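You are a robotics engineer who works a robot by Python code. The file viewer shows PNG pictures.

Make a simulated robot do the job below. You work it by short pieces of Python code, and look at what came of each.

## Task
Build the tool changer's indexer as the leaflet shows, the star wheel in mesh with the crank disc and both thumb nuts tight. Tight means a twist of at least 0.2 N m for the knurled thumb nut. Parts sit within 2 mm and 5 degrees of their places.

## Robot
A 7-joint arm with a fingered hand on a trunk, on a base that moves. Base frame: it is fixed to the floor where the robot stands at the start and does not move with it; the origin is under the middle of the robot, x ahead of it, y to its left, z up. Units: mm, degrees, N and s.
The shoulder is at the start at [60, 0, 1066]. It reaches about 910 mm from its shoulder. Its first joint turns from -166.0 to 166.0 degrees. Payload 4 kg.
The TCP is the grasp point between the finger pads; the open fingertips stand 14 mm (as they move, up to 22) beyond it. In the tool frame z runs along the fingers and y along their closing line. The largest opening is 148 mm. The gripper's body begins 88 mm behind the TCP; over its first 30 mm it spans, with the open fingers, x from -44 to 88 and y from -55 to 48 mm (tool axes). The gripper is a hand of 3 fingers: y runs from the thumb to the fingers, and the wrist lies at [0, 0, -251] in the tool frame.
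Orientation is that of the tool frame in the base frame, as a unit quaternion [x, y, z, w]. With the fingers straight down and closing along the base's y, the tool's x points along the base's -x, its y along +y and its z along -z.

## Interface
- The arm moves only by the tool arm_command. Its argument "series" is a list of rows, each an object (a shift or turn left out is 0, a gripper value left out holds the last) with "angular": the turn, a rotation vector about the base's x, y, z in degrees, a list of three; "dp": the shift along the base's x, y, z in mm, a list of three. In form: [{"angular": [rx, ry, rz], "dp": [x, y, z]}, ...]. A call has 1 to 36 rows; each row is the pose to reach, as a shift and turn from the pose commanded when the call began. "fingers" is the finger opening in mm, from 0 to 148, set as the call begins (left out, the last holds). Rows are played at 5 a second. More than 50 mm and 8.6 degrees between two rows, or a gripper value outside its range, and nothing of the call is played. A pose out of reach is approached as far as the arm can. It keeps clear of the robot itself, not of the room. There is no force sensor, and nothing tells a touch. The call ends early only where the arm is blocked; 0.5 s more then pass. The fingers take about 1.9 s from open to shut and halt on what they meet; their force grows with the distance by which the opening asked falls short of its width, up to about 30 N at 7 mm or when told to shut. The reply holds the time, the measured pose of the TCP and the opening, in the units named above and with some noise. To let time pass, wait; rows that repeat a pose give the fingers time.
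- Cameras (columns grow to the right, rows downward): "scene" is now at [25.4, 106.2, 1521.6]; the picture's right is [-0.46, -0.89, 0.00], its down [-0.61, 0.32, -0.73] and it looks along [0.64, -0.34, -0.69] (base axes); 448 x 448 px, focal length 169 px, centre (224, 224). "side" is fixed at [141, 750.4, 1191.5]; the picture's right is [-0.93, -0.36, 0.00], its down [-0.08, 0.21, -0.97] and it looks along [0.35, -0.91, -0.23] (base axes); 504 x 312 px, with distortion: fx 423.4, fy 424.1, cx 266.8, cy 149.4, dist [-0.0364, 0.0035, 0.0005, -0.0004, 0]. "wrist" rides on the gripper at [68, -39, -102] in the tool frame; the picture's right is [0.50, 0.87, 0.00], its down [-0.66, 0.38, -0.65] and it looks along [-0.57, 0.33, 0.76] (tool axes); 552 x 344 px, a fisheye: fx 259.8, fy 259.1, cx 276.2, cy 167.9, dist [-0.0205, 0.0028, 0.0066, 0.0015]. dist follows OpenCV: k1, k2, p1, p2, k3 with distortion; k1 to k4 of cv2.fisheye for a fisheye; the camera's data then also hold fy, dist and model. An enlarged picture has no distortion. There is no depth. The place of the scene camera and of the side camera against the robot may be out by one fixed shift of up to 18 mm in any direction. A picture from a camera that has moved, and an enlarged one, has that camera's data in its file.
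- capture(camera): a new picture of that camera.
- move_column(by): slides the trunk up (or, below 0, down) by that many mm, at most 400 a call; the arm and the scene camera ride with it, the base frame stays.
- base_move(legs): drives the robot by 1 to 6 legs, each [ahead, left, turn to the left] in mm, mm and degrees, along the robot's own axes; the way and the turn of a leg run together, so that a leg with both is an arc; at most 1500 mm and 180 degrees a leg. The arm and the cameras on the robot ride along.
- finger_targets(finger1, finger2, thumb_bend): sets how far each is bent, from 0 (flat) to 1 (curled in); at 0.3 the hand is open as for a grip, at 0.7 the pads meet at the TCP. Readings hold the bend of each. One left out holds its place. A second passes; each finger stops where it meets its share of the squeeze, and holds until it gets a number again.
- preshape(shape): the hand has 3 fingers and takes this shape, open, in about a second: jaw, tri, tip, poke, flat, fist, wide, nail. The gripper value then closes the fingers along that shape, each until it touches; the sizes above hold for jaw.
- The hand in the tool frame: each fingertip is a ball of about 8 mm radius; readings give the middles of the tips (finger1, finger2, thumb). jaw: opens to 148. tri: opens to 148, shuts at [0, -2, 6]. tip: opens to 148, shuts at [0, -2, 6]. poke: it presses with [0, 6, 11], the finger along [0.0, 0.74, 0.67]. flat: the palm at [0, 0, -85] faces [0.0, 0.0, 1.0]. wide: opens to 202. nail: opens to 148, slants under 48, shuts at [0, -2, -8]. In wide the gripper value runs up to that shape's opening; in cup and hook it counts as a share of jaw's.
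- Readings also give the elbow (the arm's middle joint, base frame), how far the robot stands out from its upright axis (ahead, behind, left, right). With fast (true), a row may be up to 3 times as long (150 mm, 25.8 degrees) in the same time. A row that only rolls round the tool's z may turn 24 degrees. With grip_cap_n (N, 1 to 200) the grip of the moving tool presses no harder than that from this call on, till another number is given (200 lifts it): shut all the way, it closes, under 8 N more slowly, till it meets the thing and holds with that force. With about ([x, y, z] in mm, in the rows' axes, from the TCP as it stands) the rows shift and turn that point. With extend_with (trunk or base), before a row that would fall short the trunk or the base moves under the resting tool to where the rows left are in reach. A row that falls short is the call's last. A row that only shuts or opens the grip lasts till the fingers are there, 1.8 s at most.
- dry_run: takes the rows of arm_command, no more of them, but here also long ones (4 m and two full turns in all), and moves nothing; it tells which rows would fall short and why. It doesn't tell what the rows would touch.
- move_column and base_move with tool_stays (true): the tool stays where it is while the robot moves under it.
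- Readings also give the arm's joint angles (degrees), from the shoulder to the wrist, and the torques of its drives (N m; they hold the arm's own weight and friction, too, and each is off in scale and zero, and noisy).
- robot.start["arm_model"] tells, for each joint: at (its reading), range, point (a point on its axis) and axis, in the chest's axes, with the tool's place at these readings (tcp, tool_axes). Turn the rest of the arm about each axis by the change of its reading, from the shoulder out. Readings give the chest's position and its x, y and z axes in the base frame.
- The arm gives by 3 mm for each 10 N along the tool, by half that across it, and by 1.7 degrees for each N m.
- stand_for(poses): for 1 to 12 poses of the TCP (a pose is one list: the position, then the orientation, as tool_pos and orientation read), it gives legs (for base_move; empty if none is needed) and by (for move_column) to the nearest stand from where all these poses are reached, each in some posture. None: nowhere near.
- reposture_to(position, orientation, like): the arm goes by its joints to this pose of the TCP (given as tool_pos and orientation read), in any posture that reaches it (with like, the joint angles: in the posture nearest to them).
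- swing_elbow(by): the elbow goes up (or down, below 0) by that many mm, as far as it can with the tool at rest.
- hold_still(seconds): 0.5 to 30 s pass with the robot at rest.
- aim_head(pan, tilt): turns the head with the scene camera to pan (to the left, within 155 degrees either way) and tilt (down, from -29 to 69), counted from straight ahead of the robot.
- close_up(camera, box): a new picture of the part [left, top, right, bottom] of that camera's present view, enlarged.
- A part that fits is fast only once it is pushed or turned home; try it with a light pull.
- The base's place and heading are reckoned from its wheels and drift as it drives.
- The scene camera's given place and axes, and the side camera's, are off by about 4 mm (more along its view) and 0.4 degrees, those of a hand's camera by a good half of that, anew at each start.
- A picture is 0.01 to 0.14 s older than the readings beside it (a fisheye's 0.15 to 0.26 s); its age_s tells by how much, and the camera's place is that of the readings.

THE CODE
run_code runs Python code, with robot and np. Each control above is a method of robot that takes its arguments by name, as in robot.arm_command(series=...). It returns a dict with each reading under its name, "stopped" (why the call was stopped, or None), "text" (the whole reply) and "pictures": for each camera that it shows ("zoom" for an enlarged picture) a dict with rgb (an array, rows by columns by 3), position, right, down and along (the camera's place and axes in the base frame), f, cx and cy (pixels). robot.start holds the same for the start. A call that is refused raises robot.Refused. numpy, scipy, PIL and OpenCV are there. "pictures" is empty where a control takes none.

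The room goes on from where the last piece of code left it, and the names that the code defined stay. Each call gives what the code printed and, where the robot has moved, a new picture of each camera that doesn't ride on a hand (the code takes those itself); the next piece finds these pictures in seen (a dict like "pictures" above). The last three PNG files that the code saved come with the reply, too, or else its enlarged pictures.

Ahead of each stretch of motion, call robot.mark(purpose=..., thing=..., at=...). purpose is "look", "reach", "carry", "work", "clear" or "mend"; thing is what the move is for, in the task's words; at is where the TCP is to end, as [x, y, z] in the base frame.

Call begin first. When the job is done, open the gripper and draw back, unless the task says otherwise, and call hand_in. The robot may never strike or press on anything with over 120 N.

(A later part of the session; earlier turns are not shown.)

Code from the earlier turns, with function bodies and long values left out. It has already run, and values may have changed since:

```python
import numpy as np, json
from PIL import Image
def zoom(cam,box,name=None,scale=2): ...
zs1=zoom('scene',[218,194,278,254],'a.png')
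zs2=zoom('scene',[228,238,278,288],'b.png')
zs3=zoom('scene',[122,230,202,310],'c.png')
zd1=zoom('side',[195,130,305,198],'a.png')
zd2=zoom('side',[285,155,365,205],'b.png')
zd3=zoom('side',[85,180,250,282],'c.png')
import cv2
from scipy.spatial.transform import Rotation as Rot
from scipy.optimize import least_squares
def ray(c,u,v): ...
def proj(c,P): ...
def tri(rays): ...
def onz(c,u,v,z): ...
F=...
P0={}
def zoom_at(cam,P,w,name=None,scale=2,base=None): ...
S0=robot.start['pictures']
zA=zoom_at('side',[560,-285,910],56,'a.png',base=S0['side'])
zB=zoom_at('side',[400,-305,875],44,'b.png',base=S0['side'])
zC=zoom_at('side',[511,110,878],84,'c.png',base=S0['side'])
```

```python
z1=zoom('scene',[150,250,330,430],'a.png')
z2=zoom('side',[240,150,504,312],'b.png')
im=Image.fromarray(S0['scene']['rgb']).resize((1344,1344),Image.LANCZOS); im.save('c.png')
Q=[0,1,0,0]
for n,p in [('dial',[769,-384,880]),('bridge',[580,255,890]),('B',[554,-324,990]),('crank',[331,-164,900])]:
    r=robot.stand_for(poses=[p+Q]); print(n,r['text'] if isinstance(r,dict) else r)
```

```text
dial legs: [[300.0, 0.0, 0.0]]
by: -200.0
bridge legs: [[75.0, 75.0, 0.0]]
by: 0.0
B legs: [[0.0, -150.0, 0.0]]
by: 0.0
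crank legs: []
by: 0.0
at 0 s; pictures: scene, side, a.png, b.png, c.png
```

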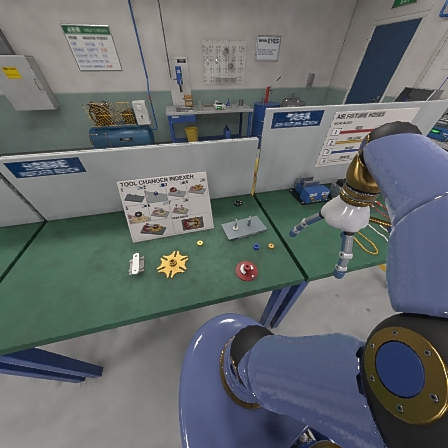

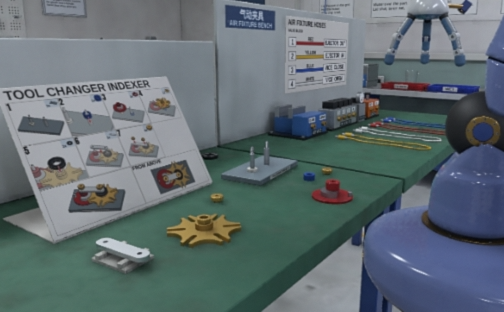

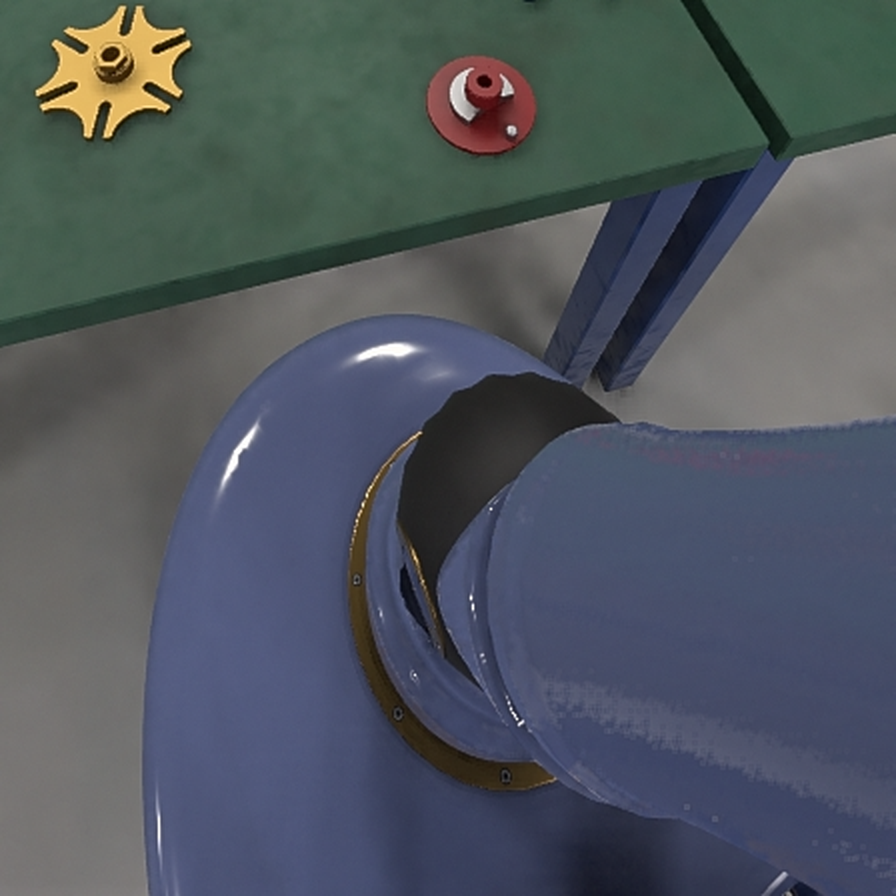

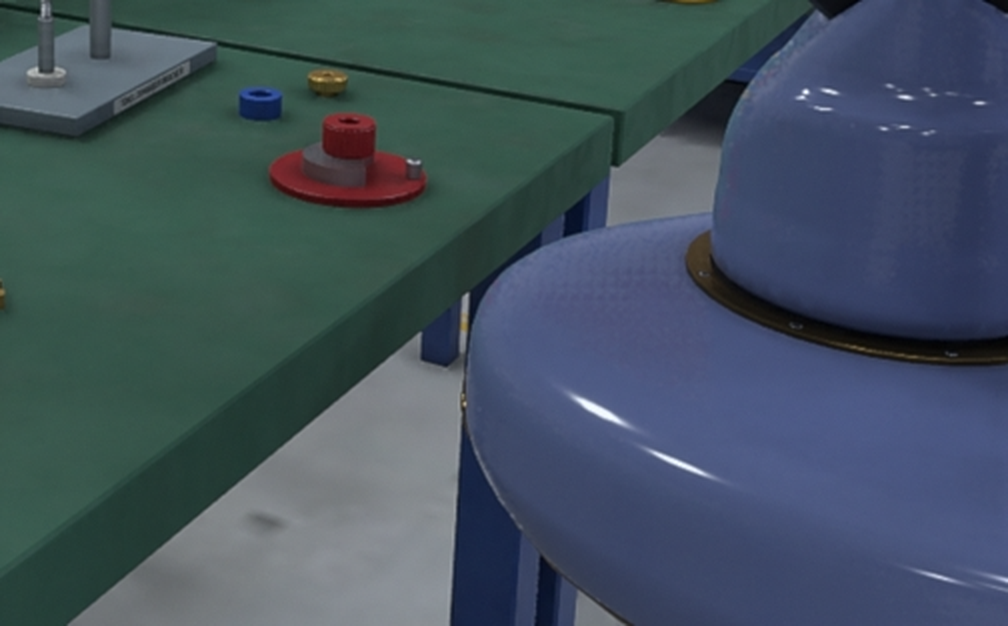

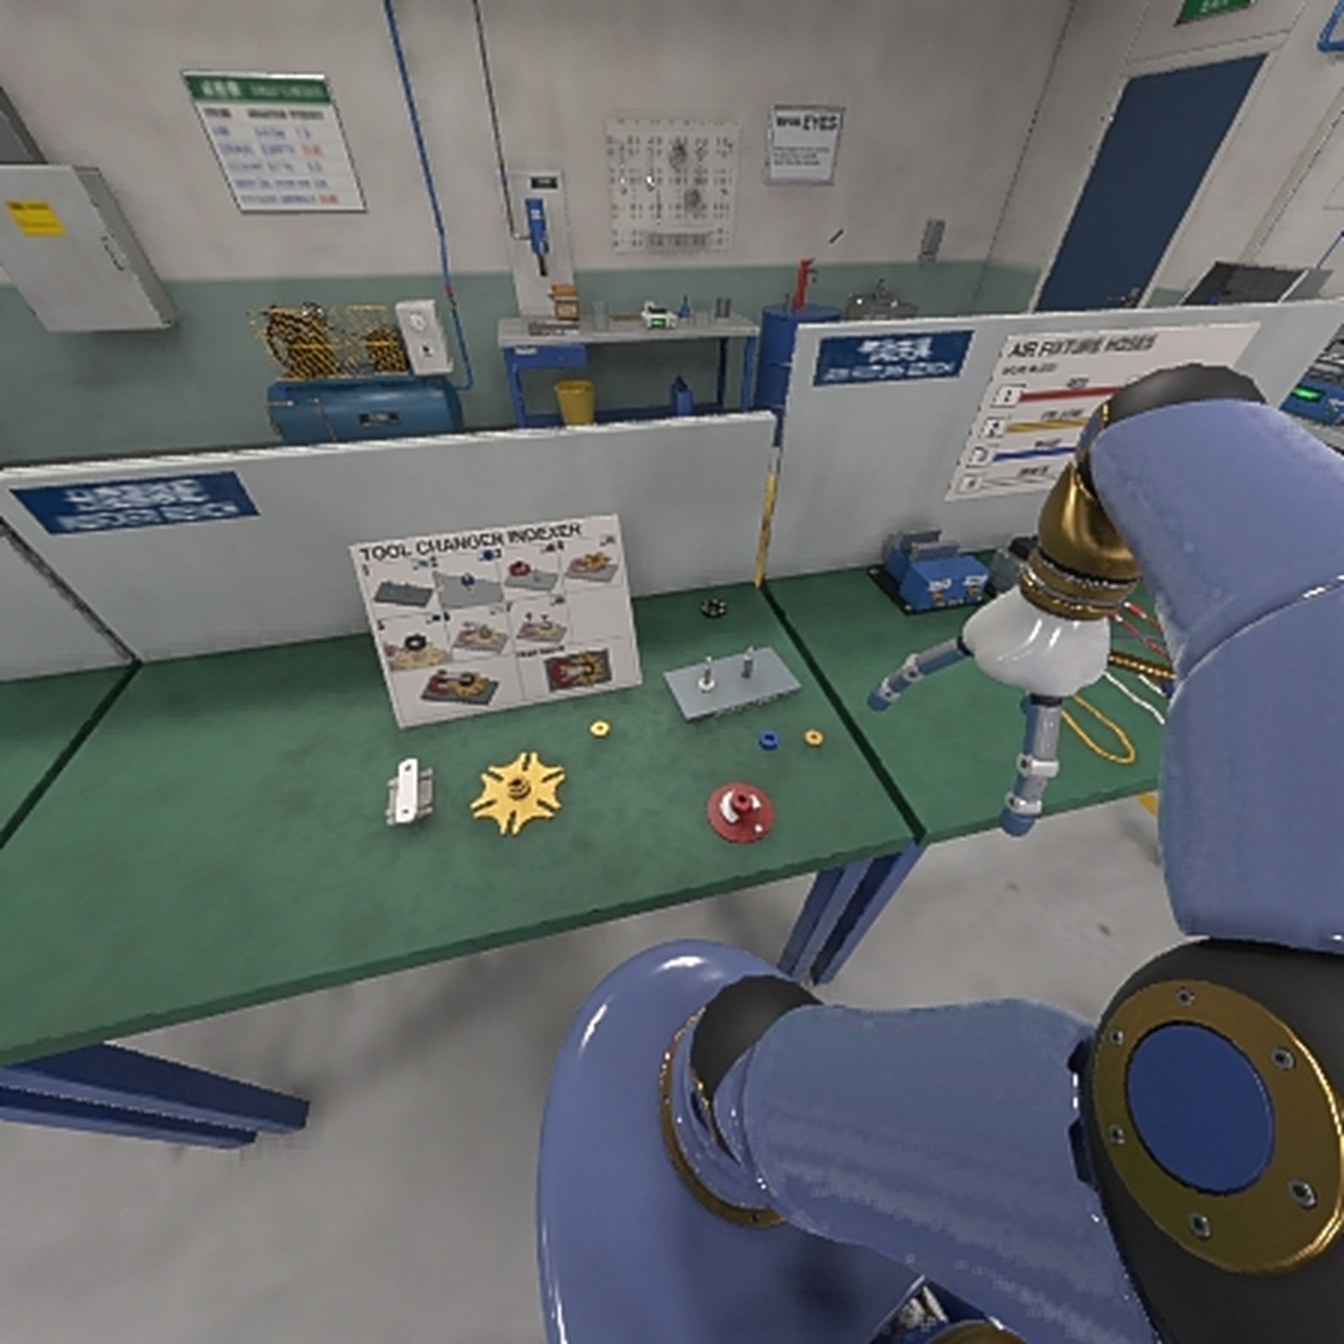

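```python
sc=S0['scene']; sd=S0['side']
print('corner',tri([ray(z1,768/2,143/2),ray(z2,612/2,118/2)]))
zt=864
for u,v in[(0,320),(400,228),(768,143),(682,0)]: print(onz(z1,u/2,v/2,zt))
for u,v in[(0,570),(300,343),(612,118),(0,8),(300,60)]: print('side',onz(z2,u/2,v/2,zt))
for n,(u,v) in dict(backR=(760,587),backL=(140,662),leafL=(400,727),leafR=(642,685)).items(): print(n,onz(sc,u/3,v/3,zt))
print('leaf top R',tri([ray(sc,617/3,515/3),ray(sd,167,76)]))
print('leaf bot R',tri([ray(sc,642/3,685/3),ray(sd,212,183)]))
print('wall top R',tri([ray(sc,772/3,412/3),ray(sd,214,41)]))
print('edge bottom',tri([ray(z1,768/2,165/2),ray(z2,612/2,166/2)]))
# trunk outline
for z in (820,850):
  print(z,[onz(z1,u/2,v/2,z)[:2] for u,v in[(540,357),(470,325),(390,314),(310,335),(240,395),(180,505),(148,650),(143,780)]])
print('ring',[onz(z1,u/2,v/2,902)[:2] for u,v in[(420,432),(348,580),(385,715),(505,790)]])
def ony(c,u,v,y):
    o,d=ray(c,u,v); return o+d*(y-o[1])/d[1]
print([ony(z2,u/2,v/2,0) for u,v in[(466,390),(480,470),(530,545),(630,622),(500,275),(600,230),(686,262),(714,210),(722,150),(750,85),(820,20)]])
```

```text
corner (array([ 188.3, -361.9,  861.4]), [np.float64(1.4161266446700762), np.float64(1.416126644670051)])
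[343.8 241.6 864. ]
[267.6 -48.5 864. ]
[ 186.2 -359.8  864. ]
[ 335.1 -401.8  864. ]
side [357.1 289.5 864. ]
side [302.7  69.3 864. ]
side [ 189.3 -354.4  864. ]
side [ 718.8 -500.9  864. ]
side [ 427.  -425.3  864. ]
backR [ 797.2 -525.2  864. ]
backL [1139.7  678.4  864. ]
leafL [733.6 254.6 864. ]
leafR [ 634.9 -150.7  864. ]
leaf top R (array([ 774.4, -182. , 1128.1]), [np.float64(0.02418612095560675), np.float64(0.024186120955653437)])
leaf bot R (array([ 634.4, -149.9,  866.2]), [np.float64(1.162334363965683), np.float64(1.1623343639659)])
wall top R (array([ 817.3, -516.3, 1226.5]), [np.float64(5.6026155910755655), np.float64(5.602615591075339)])
edge bottom (array([ 184.5, -373.8,  822.3]), [np.float64(3.316583473224257), np.float64(3.3165834732242985)])
820 [array([ 149.8, -104.7]), array([193.1, -70.1]), array([228.7, -19.2]), array([243.9,  42.3]), array([231. , 104.5]), array([188.8, 164.2]), array([128.7, 204.6]), array([ 77.3, 223.1])]
850 [array([144.5, -95.7]), array([185.9, -62.5]), array([220. , -13.8]), array([234.6,  45. ]), array([222.2, 104.6]), array([181.8, 161.8]), array([124.3, 200.4]), array([ 75.1, 218.1])]
ring [array([135.5,  12. ]), array([92.5, 84.2]), array([35.3, 91.3]), array([-15.5,  51. ])]
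[array([233.5,   0. , 819.7]), array([224.3,   0. , 777.2]), array([197.5,   0. , 740.9]), array([147.1,   0. , 709.3]), array([220.3,   0. , 883.4]), array([175.4,   0. , 913.2]), array([136. ,   0. , 902.8]), array([126.,   0., 930.]), array([124.9,   0. , 959.2]), array([115.8,   0. , 991.2]), array([  89.9,    0. , 1023.7])]
at 0 s; pictures: none, as the robot has not moved
```

```python
AM=robot.start['arm_model']
def fk(q,all=False):
    Rm=np.eye(3);t=np.zeros(3);pts=[]
    for i in range(7):
        p=np.array(AM['point'][i]);a=np.array(AM['axis'][i]);a=a/np.linalg.norm(a)
        pts.append(Rm@p+t)
        Ri=Rot.from_rotvec(a*np.radians(q[i]-AM['at'][i])).as_matrix()
        t=t+Rm@(p-Ri@p);Rm=Rm@Ri
    P=Rm@np.array(AM['tcp'])+t; T=Rm@np.array(AM['tool_axes']).T
    return (P,T,pts) if all else (P,T)
def Ryaw(y): return Rot.from_euler('z',y,degrees=True)*Rot.from_quat([0,1,0,0])
def ik(P,Rt,q0,w=0.02):
    def f(q):
        p,T=fk(q); return np.r_[p-P,200*Rot.from_matrix(T@Rt.as_matrix().T).as_rotvec(),w*(q-q0)]
    s=least_squares(f,np.array(q0,float)); return s.x,np.linalg.norm(s.fun[:6])
print(fk([0]*7,True))
for q4 in (0,2,5,10,15,20,30,40):
    pts=fk([0,0,0,q4,0,0,0],True)[2]; print(q4,np.linalg.norm(pts[5]-pts[1]))
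print(ik(np.array([550,-200,-150]),Ryaw(0),[20,60,0,60,0,60,0]))
r=robot.capture(camera='wrist'); print(r.keys()); print(r['text'])
Image.fromarray(r['pictures']['wrist']['rgb']).resize((1104,688),Image.LANCZOS).save('a.png')
zf1=zoom('scene',[282,205,362,285],'b.png')
zf2=zoom('side',[375,5,485,73],'c.png')
```

```text
(array([ 60. ,  -0.1, 910.9]), array([[ 0., -1.,  0.],
       [ 1.,  0., -0.],
       [ 0.,  0.,  1.]]), [array([  60.1,    0. , -161.7]), array([60.1, -0. ,  0.2]), array([ 60.1,  -0.1, 101.1]), array([ 96.6,  -0.1, 336.8]), array([ 60.1,  -0.1, 440.3]), array([ 60. ,  -0.1, 660.2]), array([ 60. ,  -0.1, 730.2])])
0 660.0348243531765
2 661.2085622426292
5 662.5915796718577
10 663.8875526635472
15 663.9202734531926
20 662.6896796815629
30 656.4503327765883
40 645.2170548658378
(array([ 39.9,  40.8,  27. ,  84.2, -20.1,  59.8, -98.4]), np.float64(0.016907464048967792))
dict_keys(['stopped', 'text', 'taken', 'pictures'])
taken
at 0 s; pictures: a.png, b.png, c.png
```

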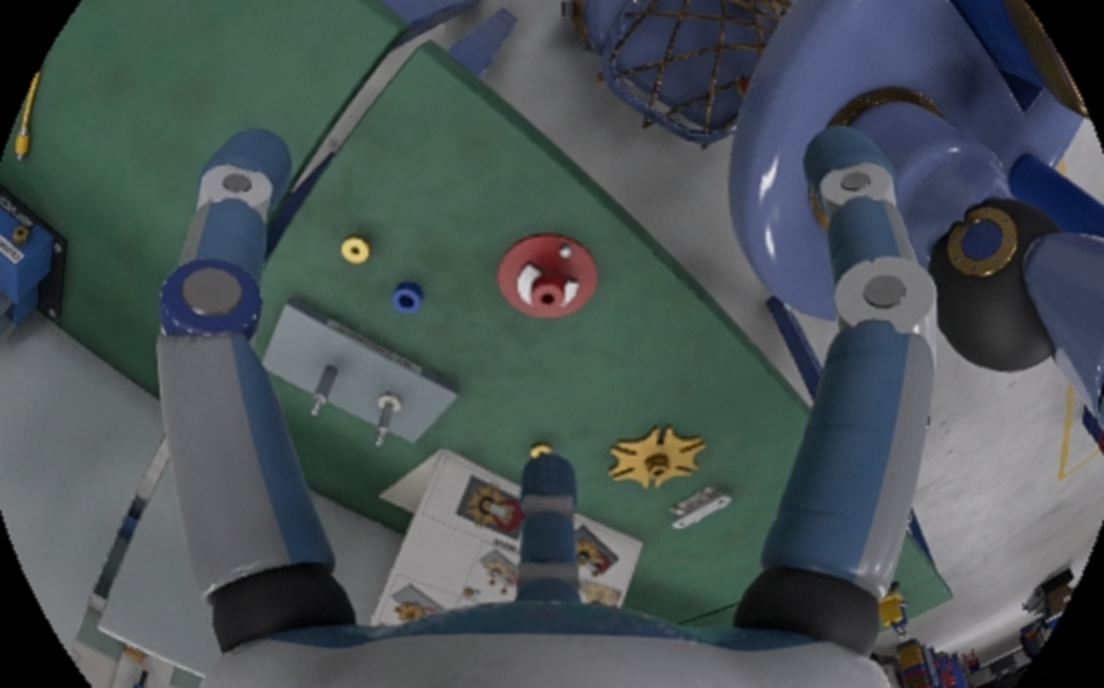

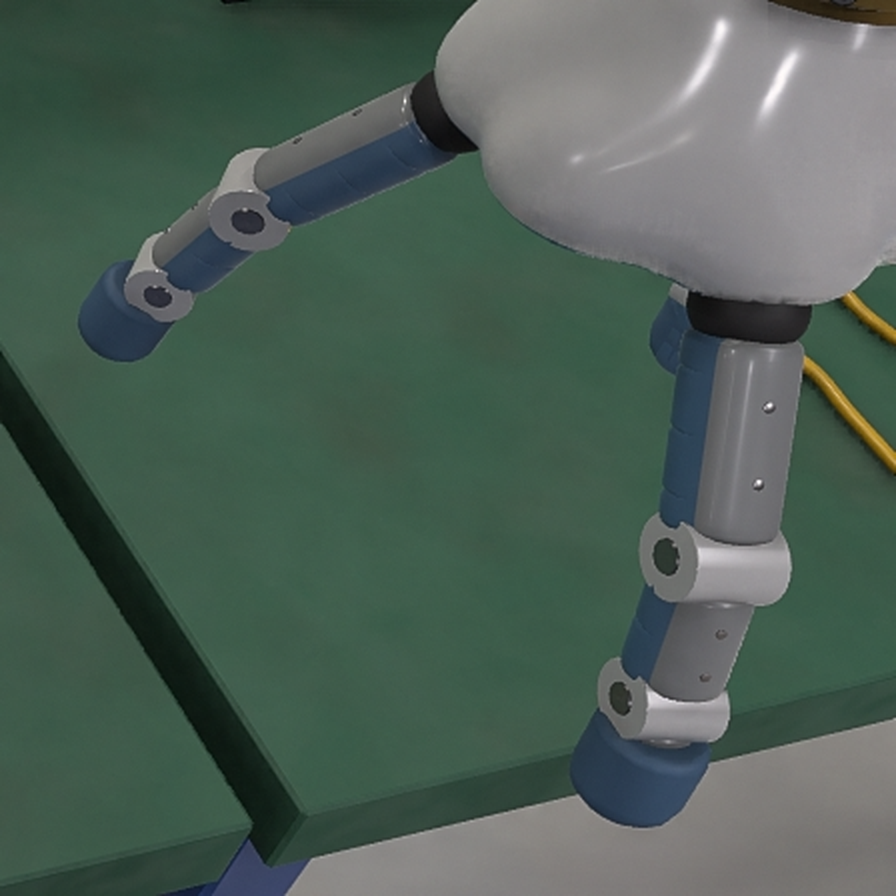

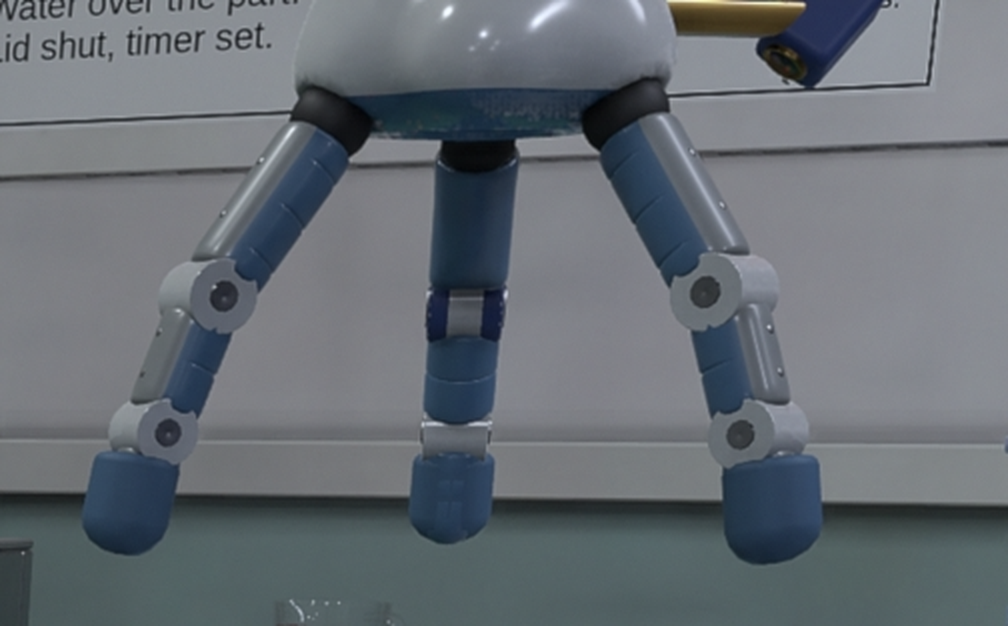

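```python
W0=robot.capture(camera='wrist')['pictures']['wrist']
zw1=zoom('wrist',[115,135,245,235],'a.png')
zw2=zoom('wrist',[160,105,310,170],'b.png')
zw3=zoom('wrist',[255,200,375,275],'c.png')
for z in (zw1,zw2,zw3): print({k:(v if k!='rgb' else v.shape) for k,v in z.items()})
print({k:(v if k!='rgb' else v.shape) for k,v in W0.items()})
tp=np.array(robot.start['tool_pos']);Rt=Ryaw(0)
tips=tp+Rt.apply(np.array([[71,41,6],[-71,41,6],[0,-82,6]]))
print(tips, proj(zf1,tips)*2, proj(zf2,tips)*2, proj(W0,tips)*2)
print(tri([ray(zf1,118/2,322/2),ray(zf2,126/2,518/2)]),tri([ray(zf1,638/2,772/2),ray(zf2,772/2,525/2)]))
```

```text
{'position': array([  94.5, -318. , 1265.9]), 'right': array([-0.5,  0.9, -0. ]), 'down': array([0.7, 0.4, 0.7]), 'along': array([ 0.6,  0.3, -0.8]), 'f': 887.3, 'cx': 659.1, 'cy': 204.2, 'age_s': 0.185, 'rgb': (552, 552, 3)}
{'position': array([  94.5, -318. , 1265.9]), 'right': array([-0.5,  0.9, -0. ]), 'down': array([0.7, 0.4, 0.7]), 'along': array([ 0.6,  0.3, -0.8]), 'f': 880.9, 'cx': 434.2, 'cy': 389.9, 'age_s': 0.185, 'rgb': (552, 552, 3)}
{'position': array([  94.5, -318. , 1265.9]), 'right': array([-0.5,  0.9, -0. ]), 'down': array([0.7, 0.4, 0.7]), 'along': array([ 0.6,  0.3, -0.8]), 'f': 1068.9, 'cx': 92.8, 'cy': -40.5, 'age_s': 0.185, 'rgb': (552, 552, 3)}
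{'position': array([  94.5, -318. , 1265.9]), 'right': array([-0.5,  0.9, -0. ]), 'down': array([0.7, 0.4, 0.7]), 'along': array([ 0.6,  0.3, -0.8]), 'f': 259.8, 'cx': 276.2, 'cy': 167.9, 'fy': 259.1, 'dist': array([-0.,  0.,  0.,  0.]), 'model': 'fisheye', 'age_s': 0.185, 'rgb': (344, 552, 3)}
[[  90.6 -238.2 1158.4]
 [ 232.6 -238.2 1158.4]
 [ 161.6 -361.2 1158.4]] [[627.3 742.3]
 [143.7 317. ]
 [693.7 333.2]] [[742.  568.8]
 [117.  561.2]
 [432.3 549.5]] [[847.7 158.7]
 [552.7 472.1]
 [258.1 158.2]]
(array([ 228.9, -221.2, 1169.1]), [np.float64(0.6257775581550755), np.float64(0.6257775581550493)]) (array([  84.6, -224.6, 1168.7]), [np.float64(1.328502459922828), np.float64(1.3285024599228263)])
at 0 s; pictures: a.png, b.png, c.png
```

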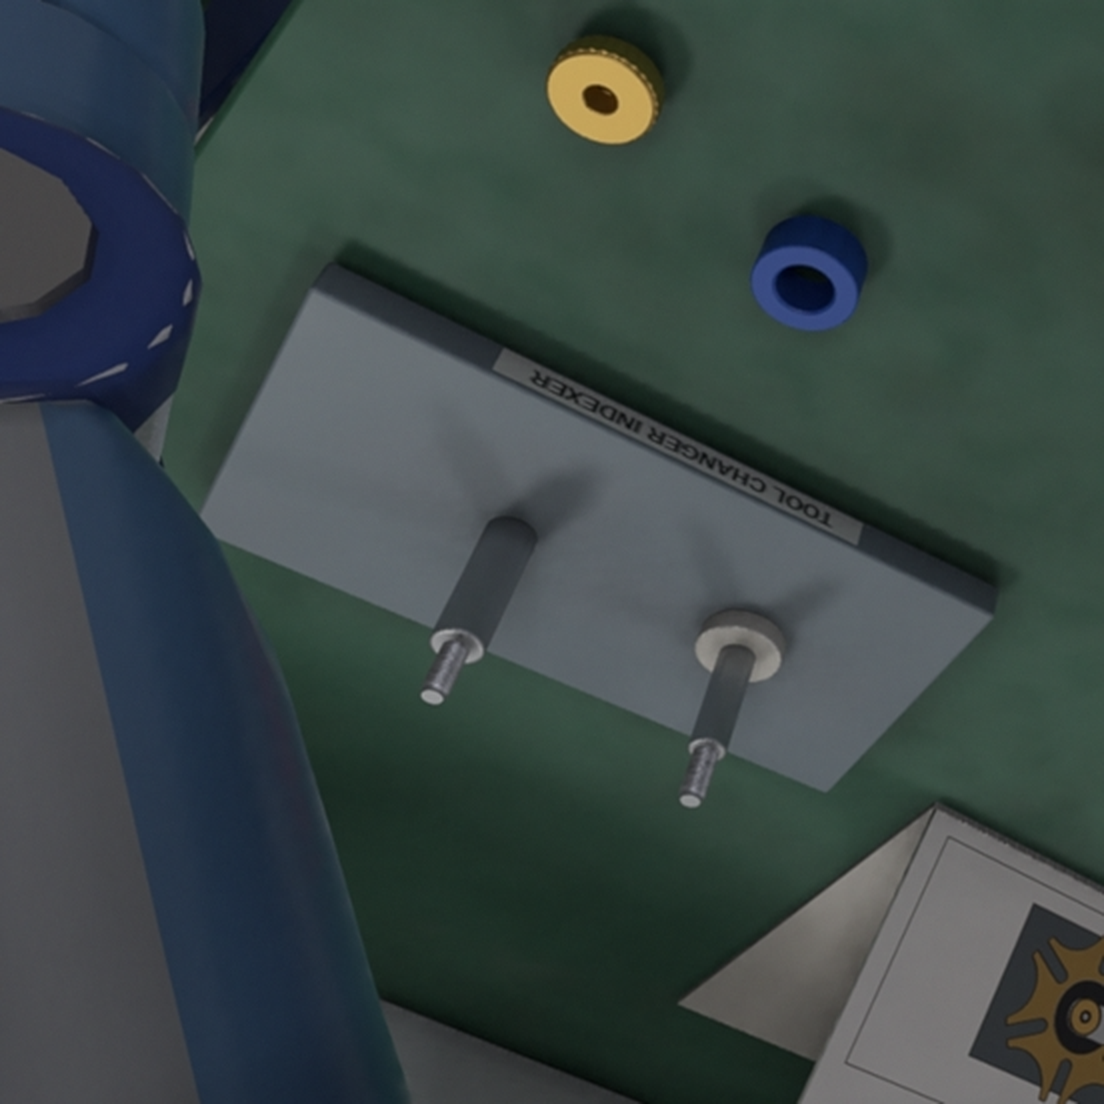

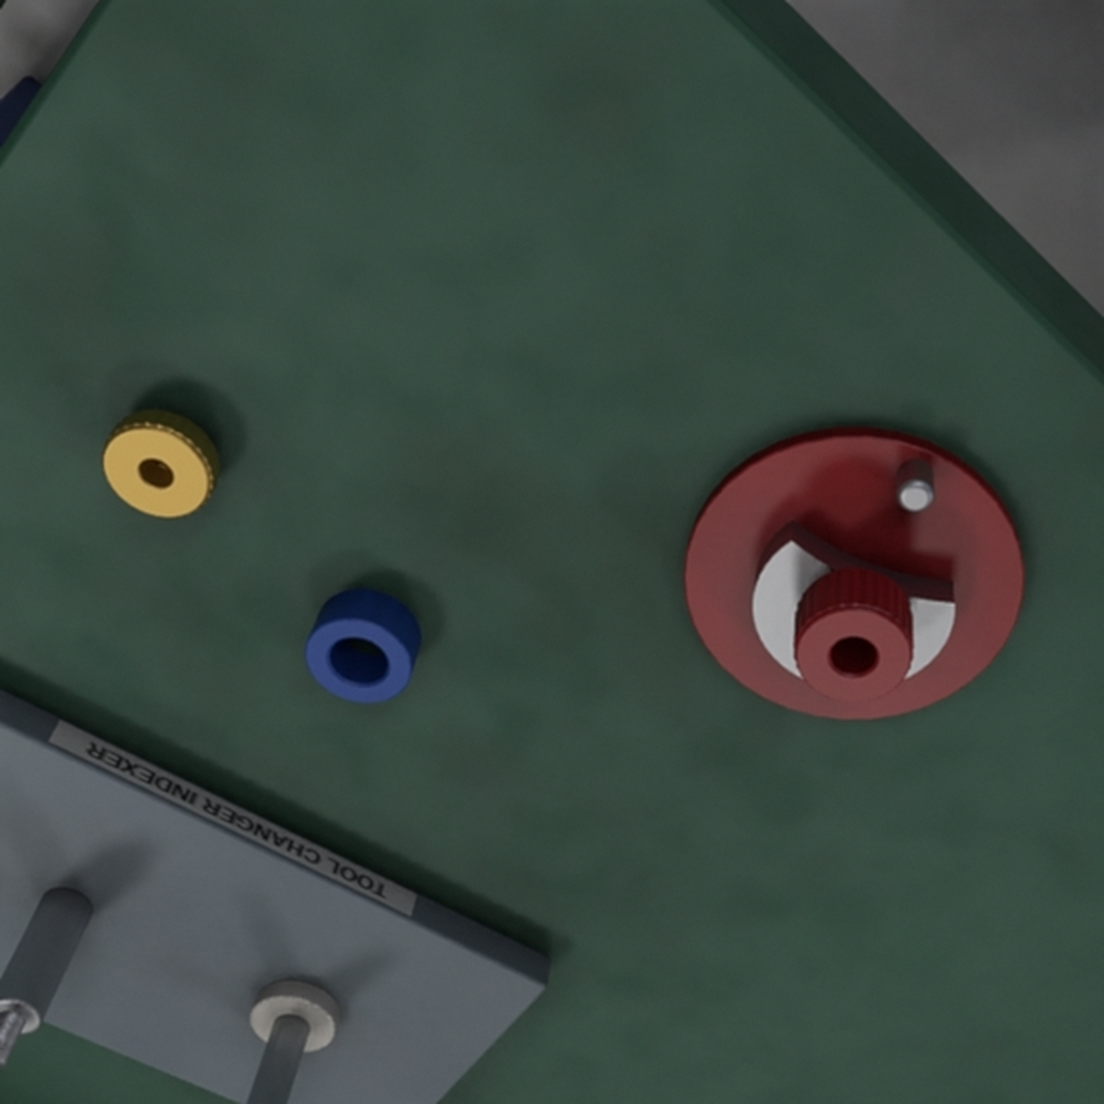

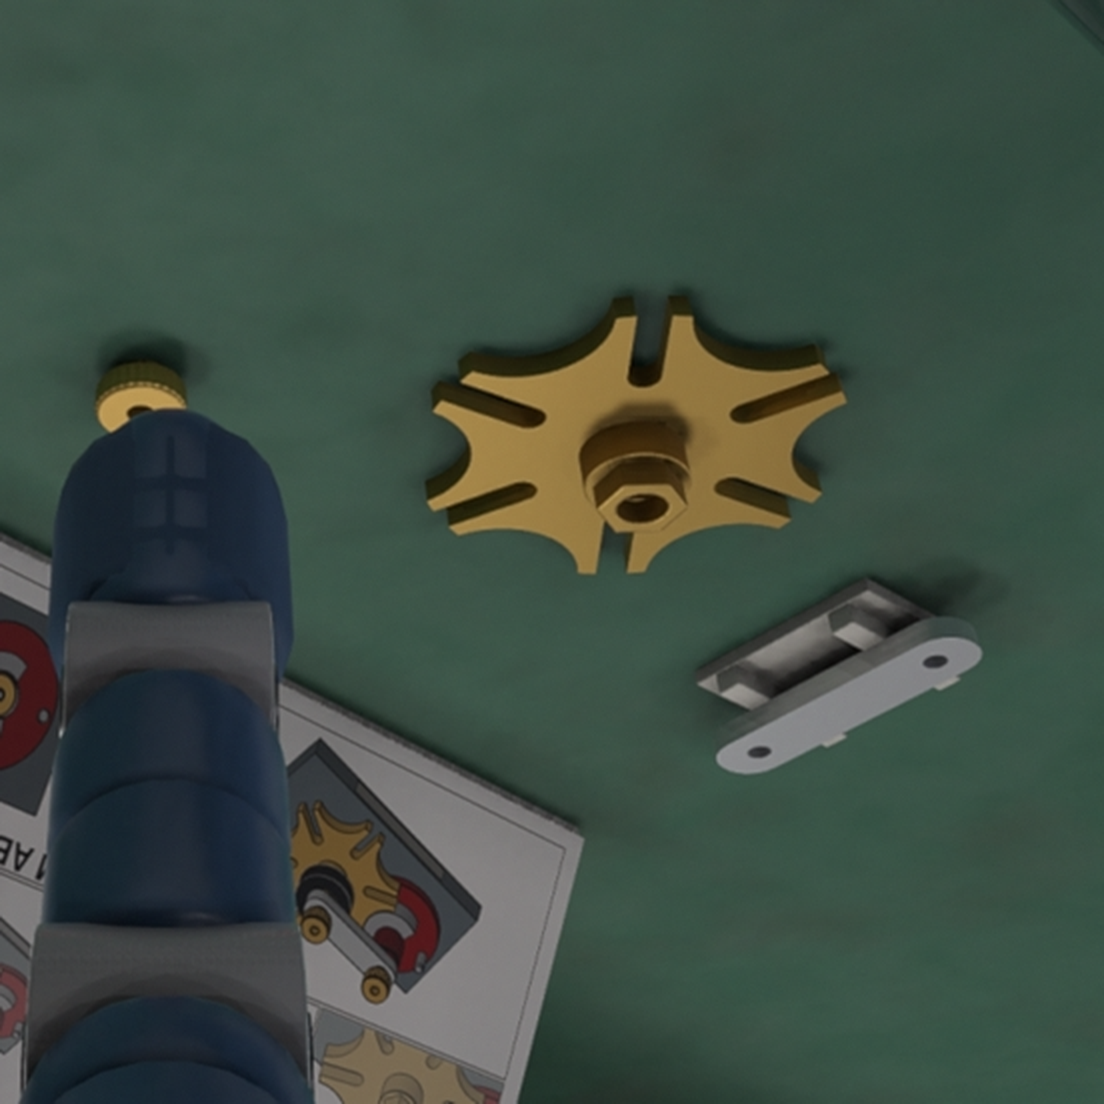

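```python
np.set_printoptions(precision=2,suppress=True)
def adj(c,x):
    c=dict(c); R=Rot.from_rotvec(np.radians(x[3:6]))
    c['position']=np.array(c['position'])+x[:3]
    for k in('right','down','along'): c[k]=R.apply(np.array(c[k]))
    return c
OBS=[]
for k,v in F.items():
    OBS.append((k,0,v[0][0],v[0][1],v[0][2])); OBS.append((k,1,v[1][0],v[1][1],v[1][2]))
OBS+=[('A',2,zw1,690,800),('B',2,zw1,432,696),('pFL',2,zw1,993,616),('pFR',2,zw1,311,288),('pBL',2,zw1,828,793),('spacer',2,zw1,805,289),('nut1',2,zw1,601,99),
('crank',2,zw2,853,656),('pin',2,zw2,915,496),('star',2,zw3,642,508),('h1',2,zw3,759,752),('h2',2,zw3,935,662)]
names=list(F)
TO=[(1,0,zf1,118,322),(0,0,zf1,638,772),(1,1,zf2,126,518),(0,1,zf2,772,525),(2,1,zf2,451,510)]
def res(x):
    cs=x[:18].reshape(3,6).copy(); sh=x[18:21]; P=x[21:].reshape(-1,3); r=[]
    r+=list((cs[:2,:3]/3).ravel())+list((cs[:2,3:]/0.3).ravel())+list(cs[2,:3]/1.5)+list(cs[2,3:]/0.2)+list(sh/15)
    cs[:2,:3]+=sh
    for k,ci,c,u,v in OBS:
        o,d=ray(adj(c,cs[ci]),u/2,v/2); r+=list(np.cross(P[names.index(k)]-o,d)/0.3)
    for t,ci,c,u,v in TO:
        o,d=ray(adj(c,cs[ci]),u/2,v/2); r+=list(np.cross(tips[t]-o,d)/1.5)
    g=lambda k:P[names.index(k)][2]
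    r+=[(g(a)-g(b))/0.2 for a,b in[('A','B'),('pBL','pFL'),('pBL','pFR'),('pBL','pBR'),('nut1','nut2'),('h1','h2')]]
    return np.array(r)
s=least_squares(res,np.r_[np.zeros(21),np.concatenate([P0[k] for k in names])])
print(s.cost,s.x[:18].reshape(3,6),s.x[18:21])
CS=s.x[:18].reshape(3,6).copy(); CS[:2,:3]+=s.x[18:21]
P1={k:p for k,p in zip(names,s.x[21:].reshape(-1,3))}
for k in names: print(k,P1[k])
print(np.linalg.norm(P1['A']-P1['B']),np.linalg.norm(P1['h1']-P1['h2']),np.linalg.norm((P1['pin']-P1['crank'])[:2]),np.linalg.norm(P1['pFL']-P1['pFR']),np.linalg.norm(P1['pFL']-P1['pBL']))
zD=zoom_at('side',P0['dial'],30,'a.png',base=S0['side'])
zE=zoom_at('scene',P0['dial'],20,'b.png',base=S0['scene'])
zF=zoom_at('side',P0['crank']-[0,0,15],52,'c.png',base=S0['side'])
```

```text
18.252450953902432 [[ 1.17 -0.4  -1.64  0.06 -0.02  0.01]
 [-0.92 -0.39  1.15  0.01  0.02 -0.06]
 [-0.93  0.48  0.01 -0.03  0.4  -0.02]] [  6.16 -19.59 -12.13]
A [ 567.85 -262.04  935.3 ]
B [ 557.42 -339.97  935.34]
pBL [ 633.2  -209.66  869.15]
pFL [ 517.37 -194.06  869.01]
pFR [ 488.58 -411.31  869.11]
pBR [ 604.6  -426.91  869.18]
dial [ 771.02 -400.02  865.29]
spacer [ 420.93 -292.47  868.76]
nut1 [ 389.18 -358.21  868.35]
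crank [ 335.39 -181.69  891.53]
pin [ 296.42 -185.4   870.37]
star [515.53  90.54 881.8 ]
h1 [623.28 228.6  875.06]
h2 [545.34 241.28 875.04]
nut2 [567.36 -59.04 868.35]
78.62124630235061 78.96837661582158 39.14630705203563 219.14725686562363 116.87199654735335
at 0 s; pictures: a.png, b.png, c.png
```

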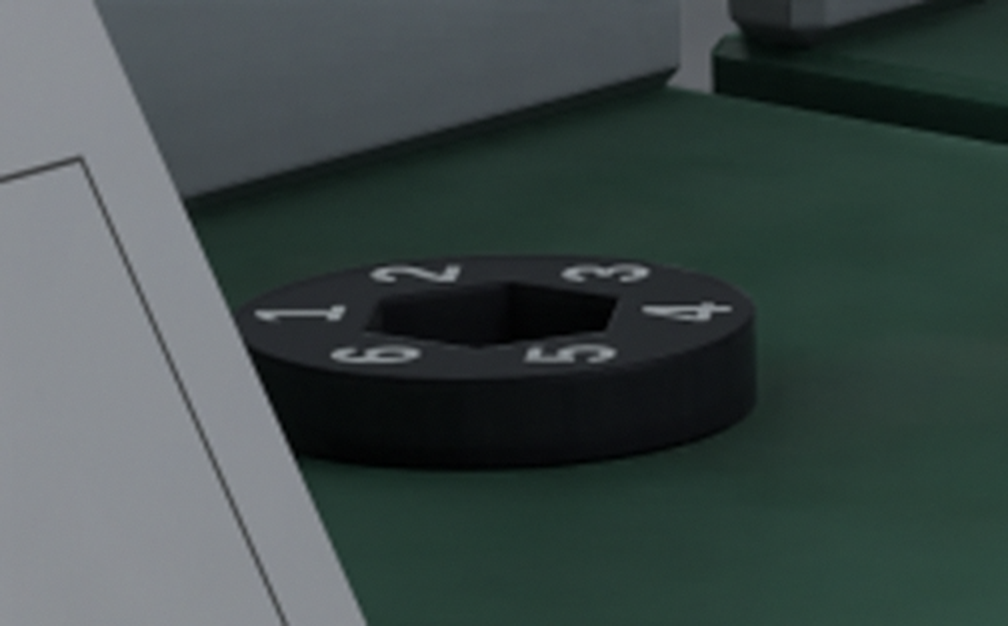

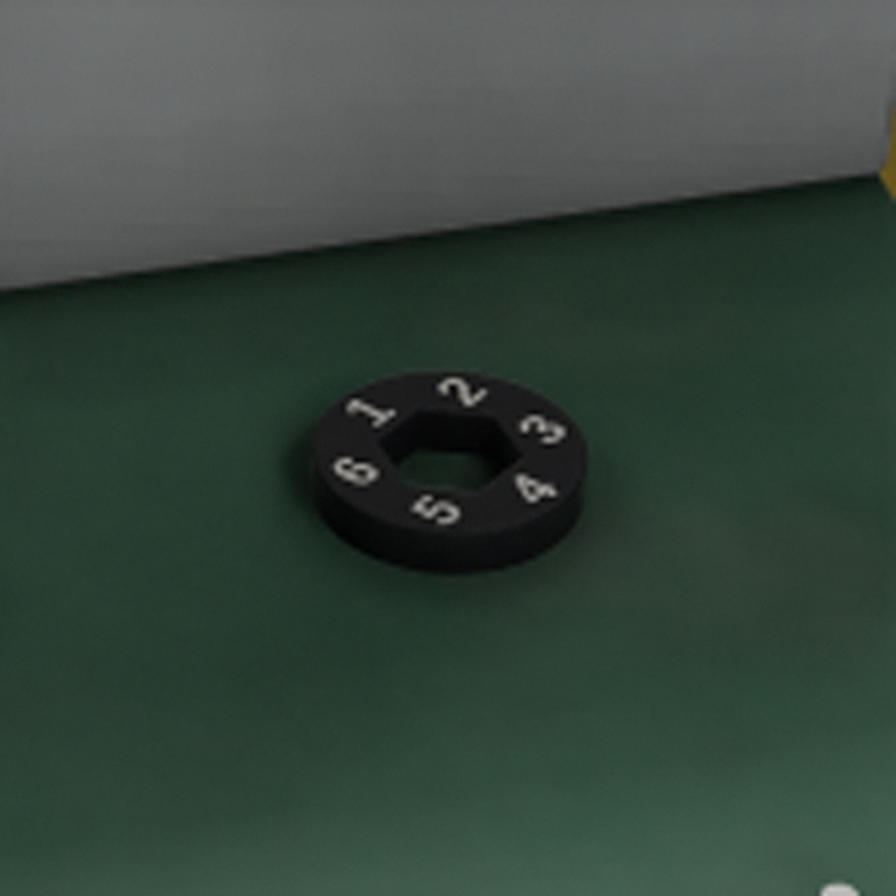

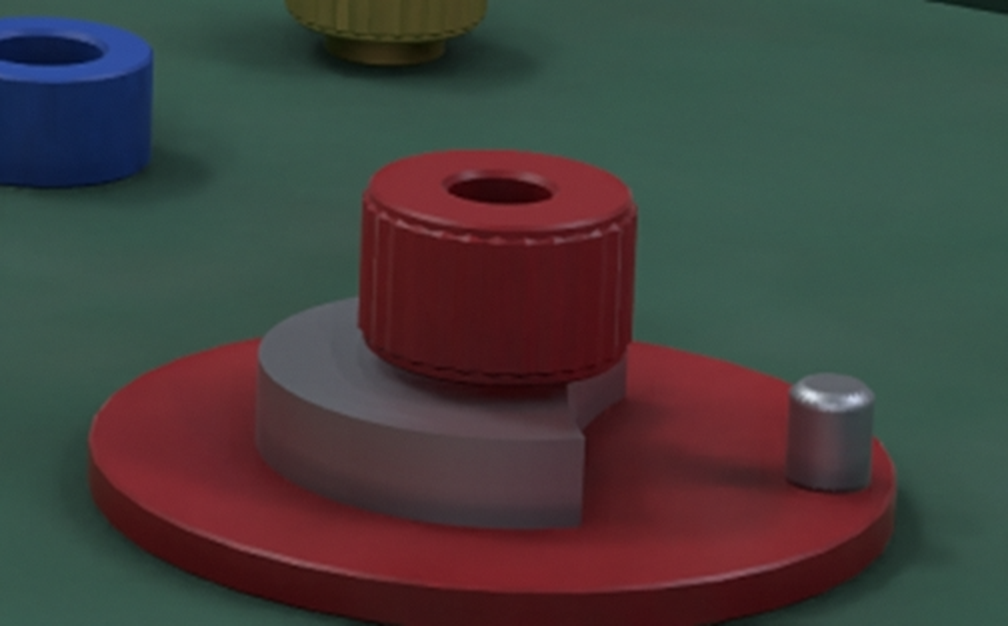

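```python
nv=np.array([0.967,-0.2535,0]);tv=np.array([0.2535,0.967,0])
def NT(n,t,z): return n*nv+t*tv+[0,0,z]
cmd={'P':np.array([162.1,-279.0,1164.6]),'R':Ryaw(0)}
def rows_for(poses):
    return [{'dp':[float(x) for x in (np.array(P)-cmd['P'])],'angular':[float(x) for x in (R*cmd['R'].inv()).as_rotvec(degrees=True)]} for P,R in poses]
def Rtilt(yaw,tilt,az):
    ax=np.array([np.sin(np.radians(az)),-np.cos(np.radians(az)),0])
    return Rot.from_rotvec(ax*np.radians(tilt))*Ryaw(yaw)
print(Rtilt(60,40,-20).apply([0,0,1]))
print('leaf foot',onz(adj(zw1,CS[2]),678/2,1003/2,855),onz(adj(zw1,CS[2]),937/2,805/2,855))
for n,p,R in [('B990',[557,-340,990],Ryaw(15)),('B1020',[557,-340,1020],Ryaw(15)),('dialpick',NT(703,-105,870),Ryaw(15)),('dialpick up',NT(703,-105,900),Ryaw(15)),('dialpick up2',NT(703,-105,950),Ryaw(15)),('drag',[771,-400,865],Rtilt(40,42,-29)),('drag up',[771,-400,900],Rtilt(40,42,-29)),('bridge',[584,235,880],Ryaw(0))]:
    r=robot.dry_run(series=rows_for([(p,R)])); print(n,np.array(p),r['text'])
```

```text
[ 0.6  -0.22 -0.77]
leaf foot [ 823.2  -210.73  855.  ] [ 639.6  -167.02  855.  ]
B990 [ 557 -340  990] every row is in reach
fingertips at the last pose, as now bent (base frame): [[478.0, -319.0, 984.0], [615.0, -282.0, 984.0], [578.0, -419.0, 984.0]]
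B1020 [ 557 -340 1020] every row is in reach
fingertips at the last pose, as now bent (base frame): [[478.0, -319.0, 1014.0], [615.0, -282.0, 1014.0], [578.0, -419.0, 1014.0]]
dialpick [ 653.18 -279.75  870.  ] every row is in reach
fingertips at the last pose, as now bent (base frame): [[574.0, -258.0, 864.0], [711.0, -221.0, 864.0], [675.0, -359.0, 864.0]]
dialpick up [ 653.18 -279.75  900.  ] every row is in reach
fingertips at the last pose, as now bent (base frame): [[574.0, -258.0, 894.0], [711.0, -221.0, 894.0], [675.0, -359.0, 894.0]]
dialpick up2 [ 653.18 -279.75  950.  ] would fall short: row 1 (row 1: the arm is stretched; short by 6.0 mm and 0.0 degrees; the last pose is in reach with the trunk moved by 50.0 mm; with extend_with the robot looks for a place from which the rows are in reach)
fingertips at the last pose, as now bent (base frame): [[574.0, -258.0, 944.0], [711.0, -221.0, 944.0], [675.0, -359.0, 944.0]]
drag [ 771 -400  865] every row is in reach
fingertips at the last pose, as now bent (base frame): [[708.0, -424.0, 818.0], [806.0, -326.0, 852.0], [810.0, -455.0, 912.0]]
drag up [ 771 -400  900] every row is in reach
fingertips at the last pose, as now bent (base frame): [[708.0, -424.0, 853.0], [806.0, -326.0, 887.0], [810.0, -455.0, 947.0]]
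bridge [584 235 880] every row is in reach
fingertips at the last pose, as now bent (base frame): [[513.0, 276.0, 874.0], [655.0, 276.0, 874.0], [584.0, 153.0, 874.0]]
at 0 s; pictures: scene, side
```

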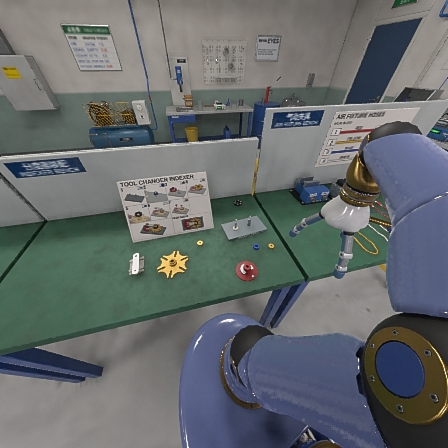

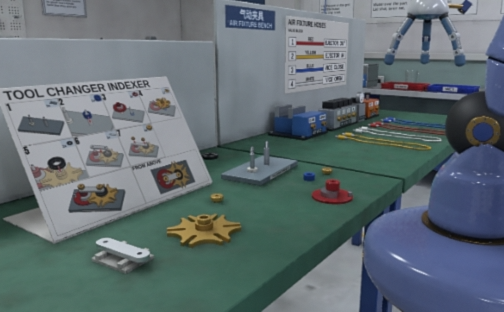

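```python
from scipy.spatial.transform import Slerp
LOG=[]
def brief(r):
    return f"t={r.get('clock')} pos={r.get('tool_pos')} open={r.get('opening')} stop={r.get('stopped')}\n tips={r.get('fingertips')} bend={r.get('bend')}\n q={r.get('joint angles')}\n tq={r.get('joint torques')} chest={r.get('chest position')} elbow={r.get('elbow')}"
def play(poses,quiet=False,**kw):
    r=robot.arm_command(series=rows_for(poses),**kw)
    cmd['P']=np.array(poses[-1][0],float);cmd['R']=poses[-1][1]
    LOG.append((cmd['P'].copy(),cmd['R'],{k:v for k,v in r.items() if k!='pictures'}))
    if not quiet:
        print(brief(r)); print(' err',np.array(r['tool_pos'])-cmd['P'],(Rot.from_quat(r['orientation'])*cmd['R'].inv()).as_rotvec(degrees=True))
    if r['stopped'] or 'short' in r['text']: print('!!',r['text'])
    return r
def path(wps,v=40,w=7,blend=25,acc=14,endv=None):
    """smooth rows through waypoints [(P,R)], v mm/row, w deg/row"""
    W=[(cmd['P'],cmd['R'])]+[(np.array(p,float),R) for p,R in wps]
    Ps=[];Rs=[]
    for (p0,R0),(p1,R1) in zip(W[:-1],W[1:]):
        rv=(R1*R0.inv()).as_rotvec(); L=max(np.linalg.norm(p1-p0),np.degrees(np.linalg.norm(rv))*v/w,1e-3)
        n=max(int(np.ceil(L)),1)
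        for s in np.arange(n)/n: Ps.append(p0+(p1-p0)*s);Rs.append((Rot.from_rotvec(rv*s)*R0).as_quat())
    Ps.append(W[-1][0]);Rs.append(W[-1][1].as_quat())
    Ps=np.array(Ps);Qs=np.array(Rs)
    for i in range(1,len(Qs)):
        if Qs[i]@Qs[i-1]<0: Qs[i]*=-1
    N=len(Ps);X=np.c_[Ps,Qs];Y=X.copy()
    if len(W)>2:
        for i in range(N):
            h=min(blend,i,N-1-i); Y[i]=X[i-h:i+h+1].mean(0)
    L=N-1
    n=max(int(np.ceil(L/v+v/acc*0.9)) if L>v*v/acc else int(np.ceil(2*np.sqrt(L/acc))),1)
    while True:
        k=np.arange(n)+0.5; sp=np.minimum(np.minimum(k*acc,(n-k)*(endv or acc)),v)
        if sp.sum()>=L*0.98: break
        n+=1
    s=np.cumsum(sp)/sp.sum()*L
    out=[]
    for x in s:
        i=min(int(x),N-2);f=x-i;y=Y[i]*(1-f)+Y[i+1]*f; out.append((y[:3],Rot.from_quat(y[3:])))
    out[-1]=W[-1]
    return out
def go(wps,v=40,w=7,blend=25,acc=14,endv=None,hold=0,quiet=False,**kw):
    ps=path(wps,v,w,blend,acc,endv); ps+= [ps[-1]]*hold
    assert len(ps)<=36,len(ps)
    return play(ps,quiet=quiet,**kw)
tgt=[421,-292.5,925]
robot.mark(purpose='reach',thing='blue spacer',at=[421,-292.5,874])
r=go([([421,-292.5,960],Ryaw(15)),(tgt,Ryaw(15))],fingers=50,hold=1)
W1=robot.capture(camera='wrist')['pictures']['wrist']
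Image.fromarray(W1['rgb']).resize((1104,688),Image.LANCZOS).save('a.png')
print(W1['position'],cmd['P']+cmd['R'].apply([68,-39,-102]))
```

```text
t=3.0 pos=[422.7, -291.4, 923.9] open=49.8 stop=None
 tips=[[27.9, 15.8, 6.6], [-27.5, 15.7, 5.8], [0.3, -34.0, 6.7]] bend=[0.57, 0.57, 0.57]
 q=[10.1, 32.9, -38.4, 100.5, 24.2, 55.3, -162.9]
 tq=[-0.44, -13.05, -2.11, -4.85, -0.02, -0.09, 0.01] chest=[0.6, -0.5, 1064.8] elbow=[259.8, -61.0, 1335.1]
 err [ 1.7  1.1 -1.1] [ 0.08  0.24 -0.18]
[ 366.9 -346.1 1026.3] [ 365.41 -347.77 1027.  ]
at 3 s; pictures: scene, side, a.png
```

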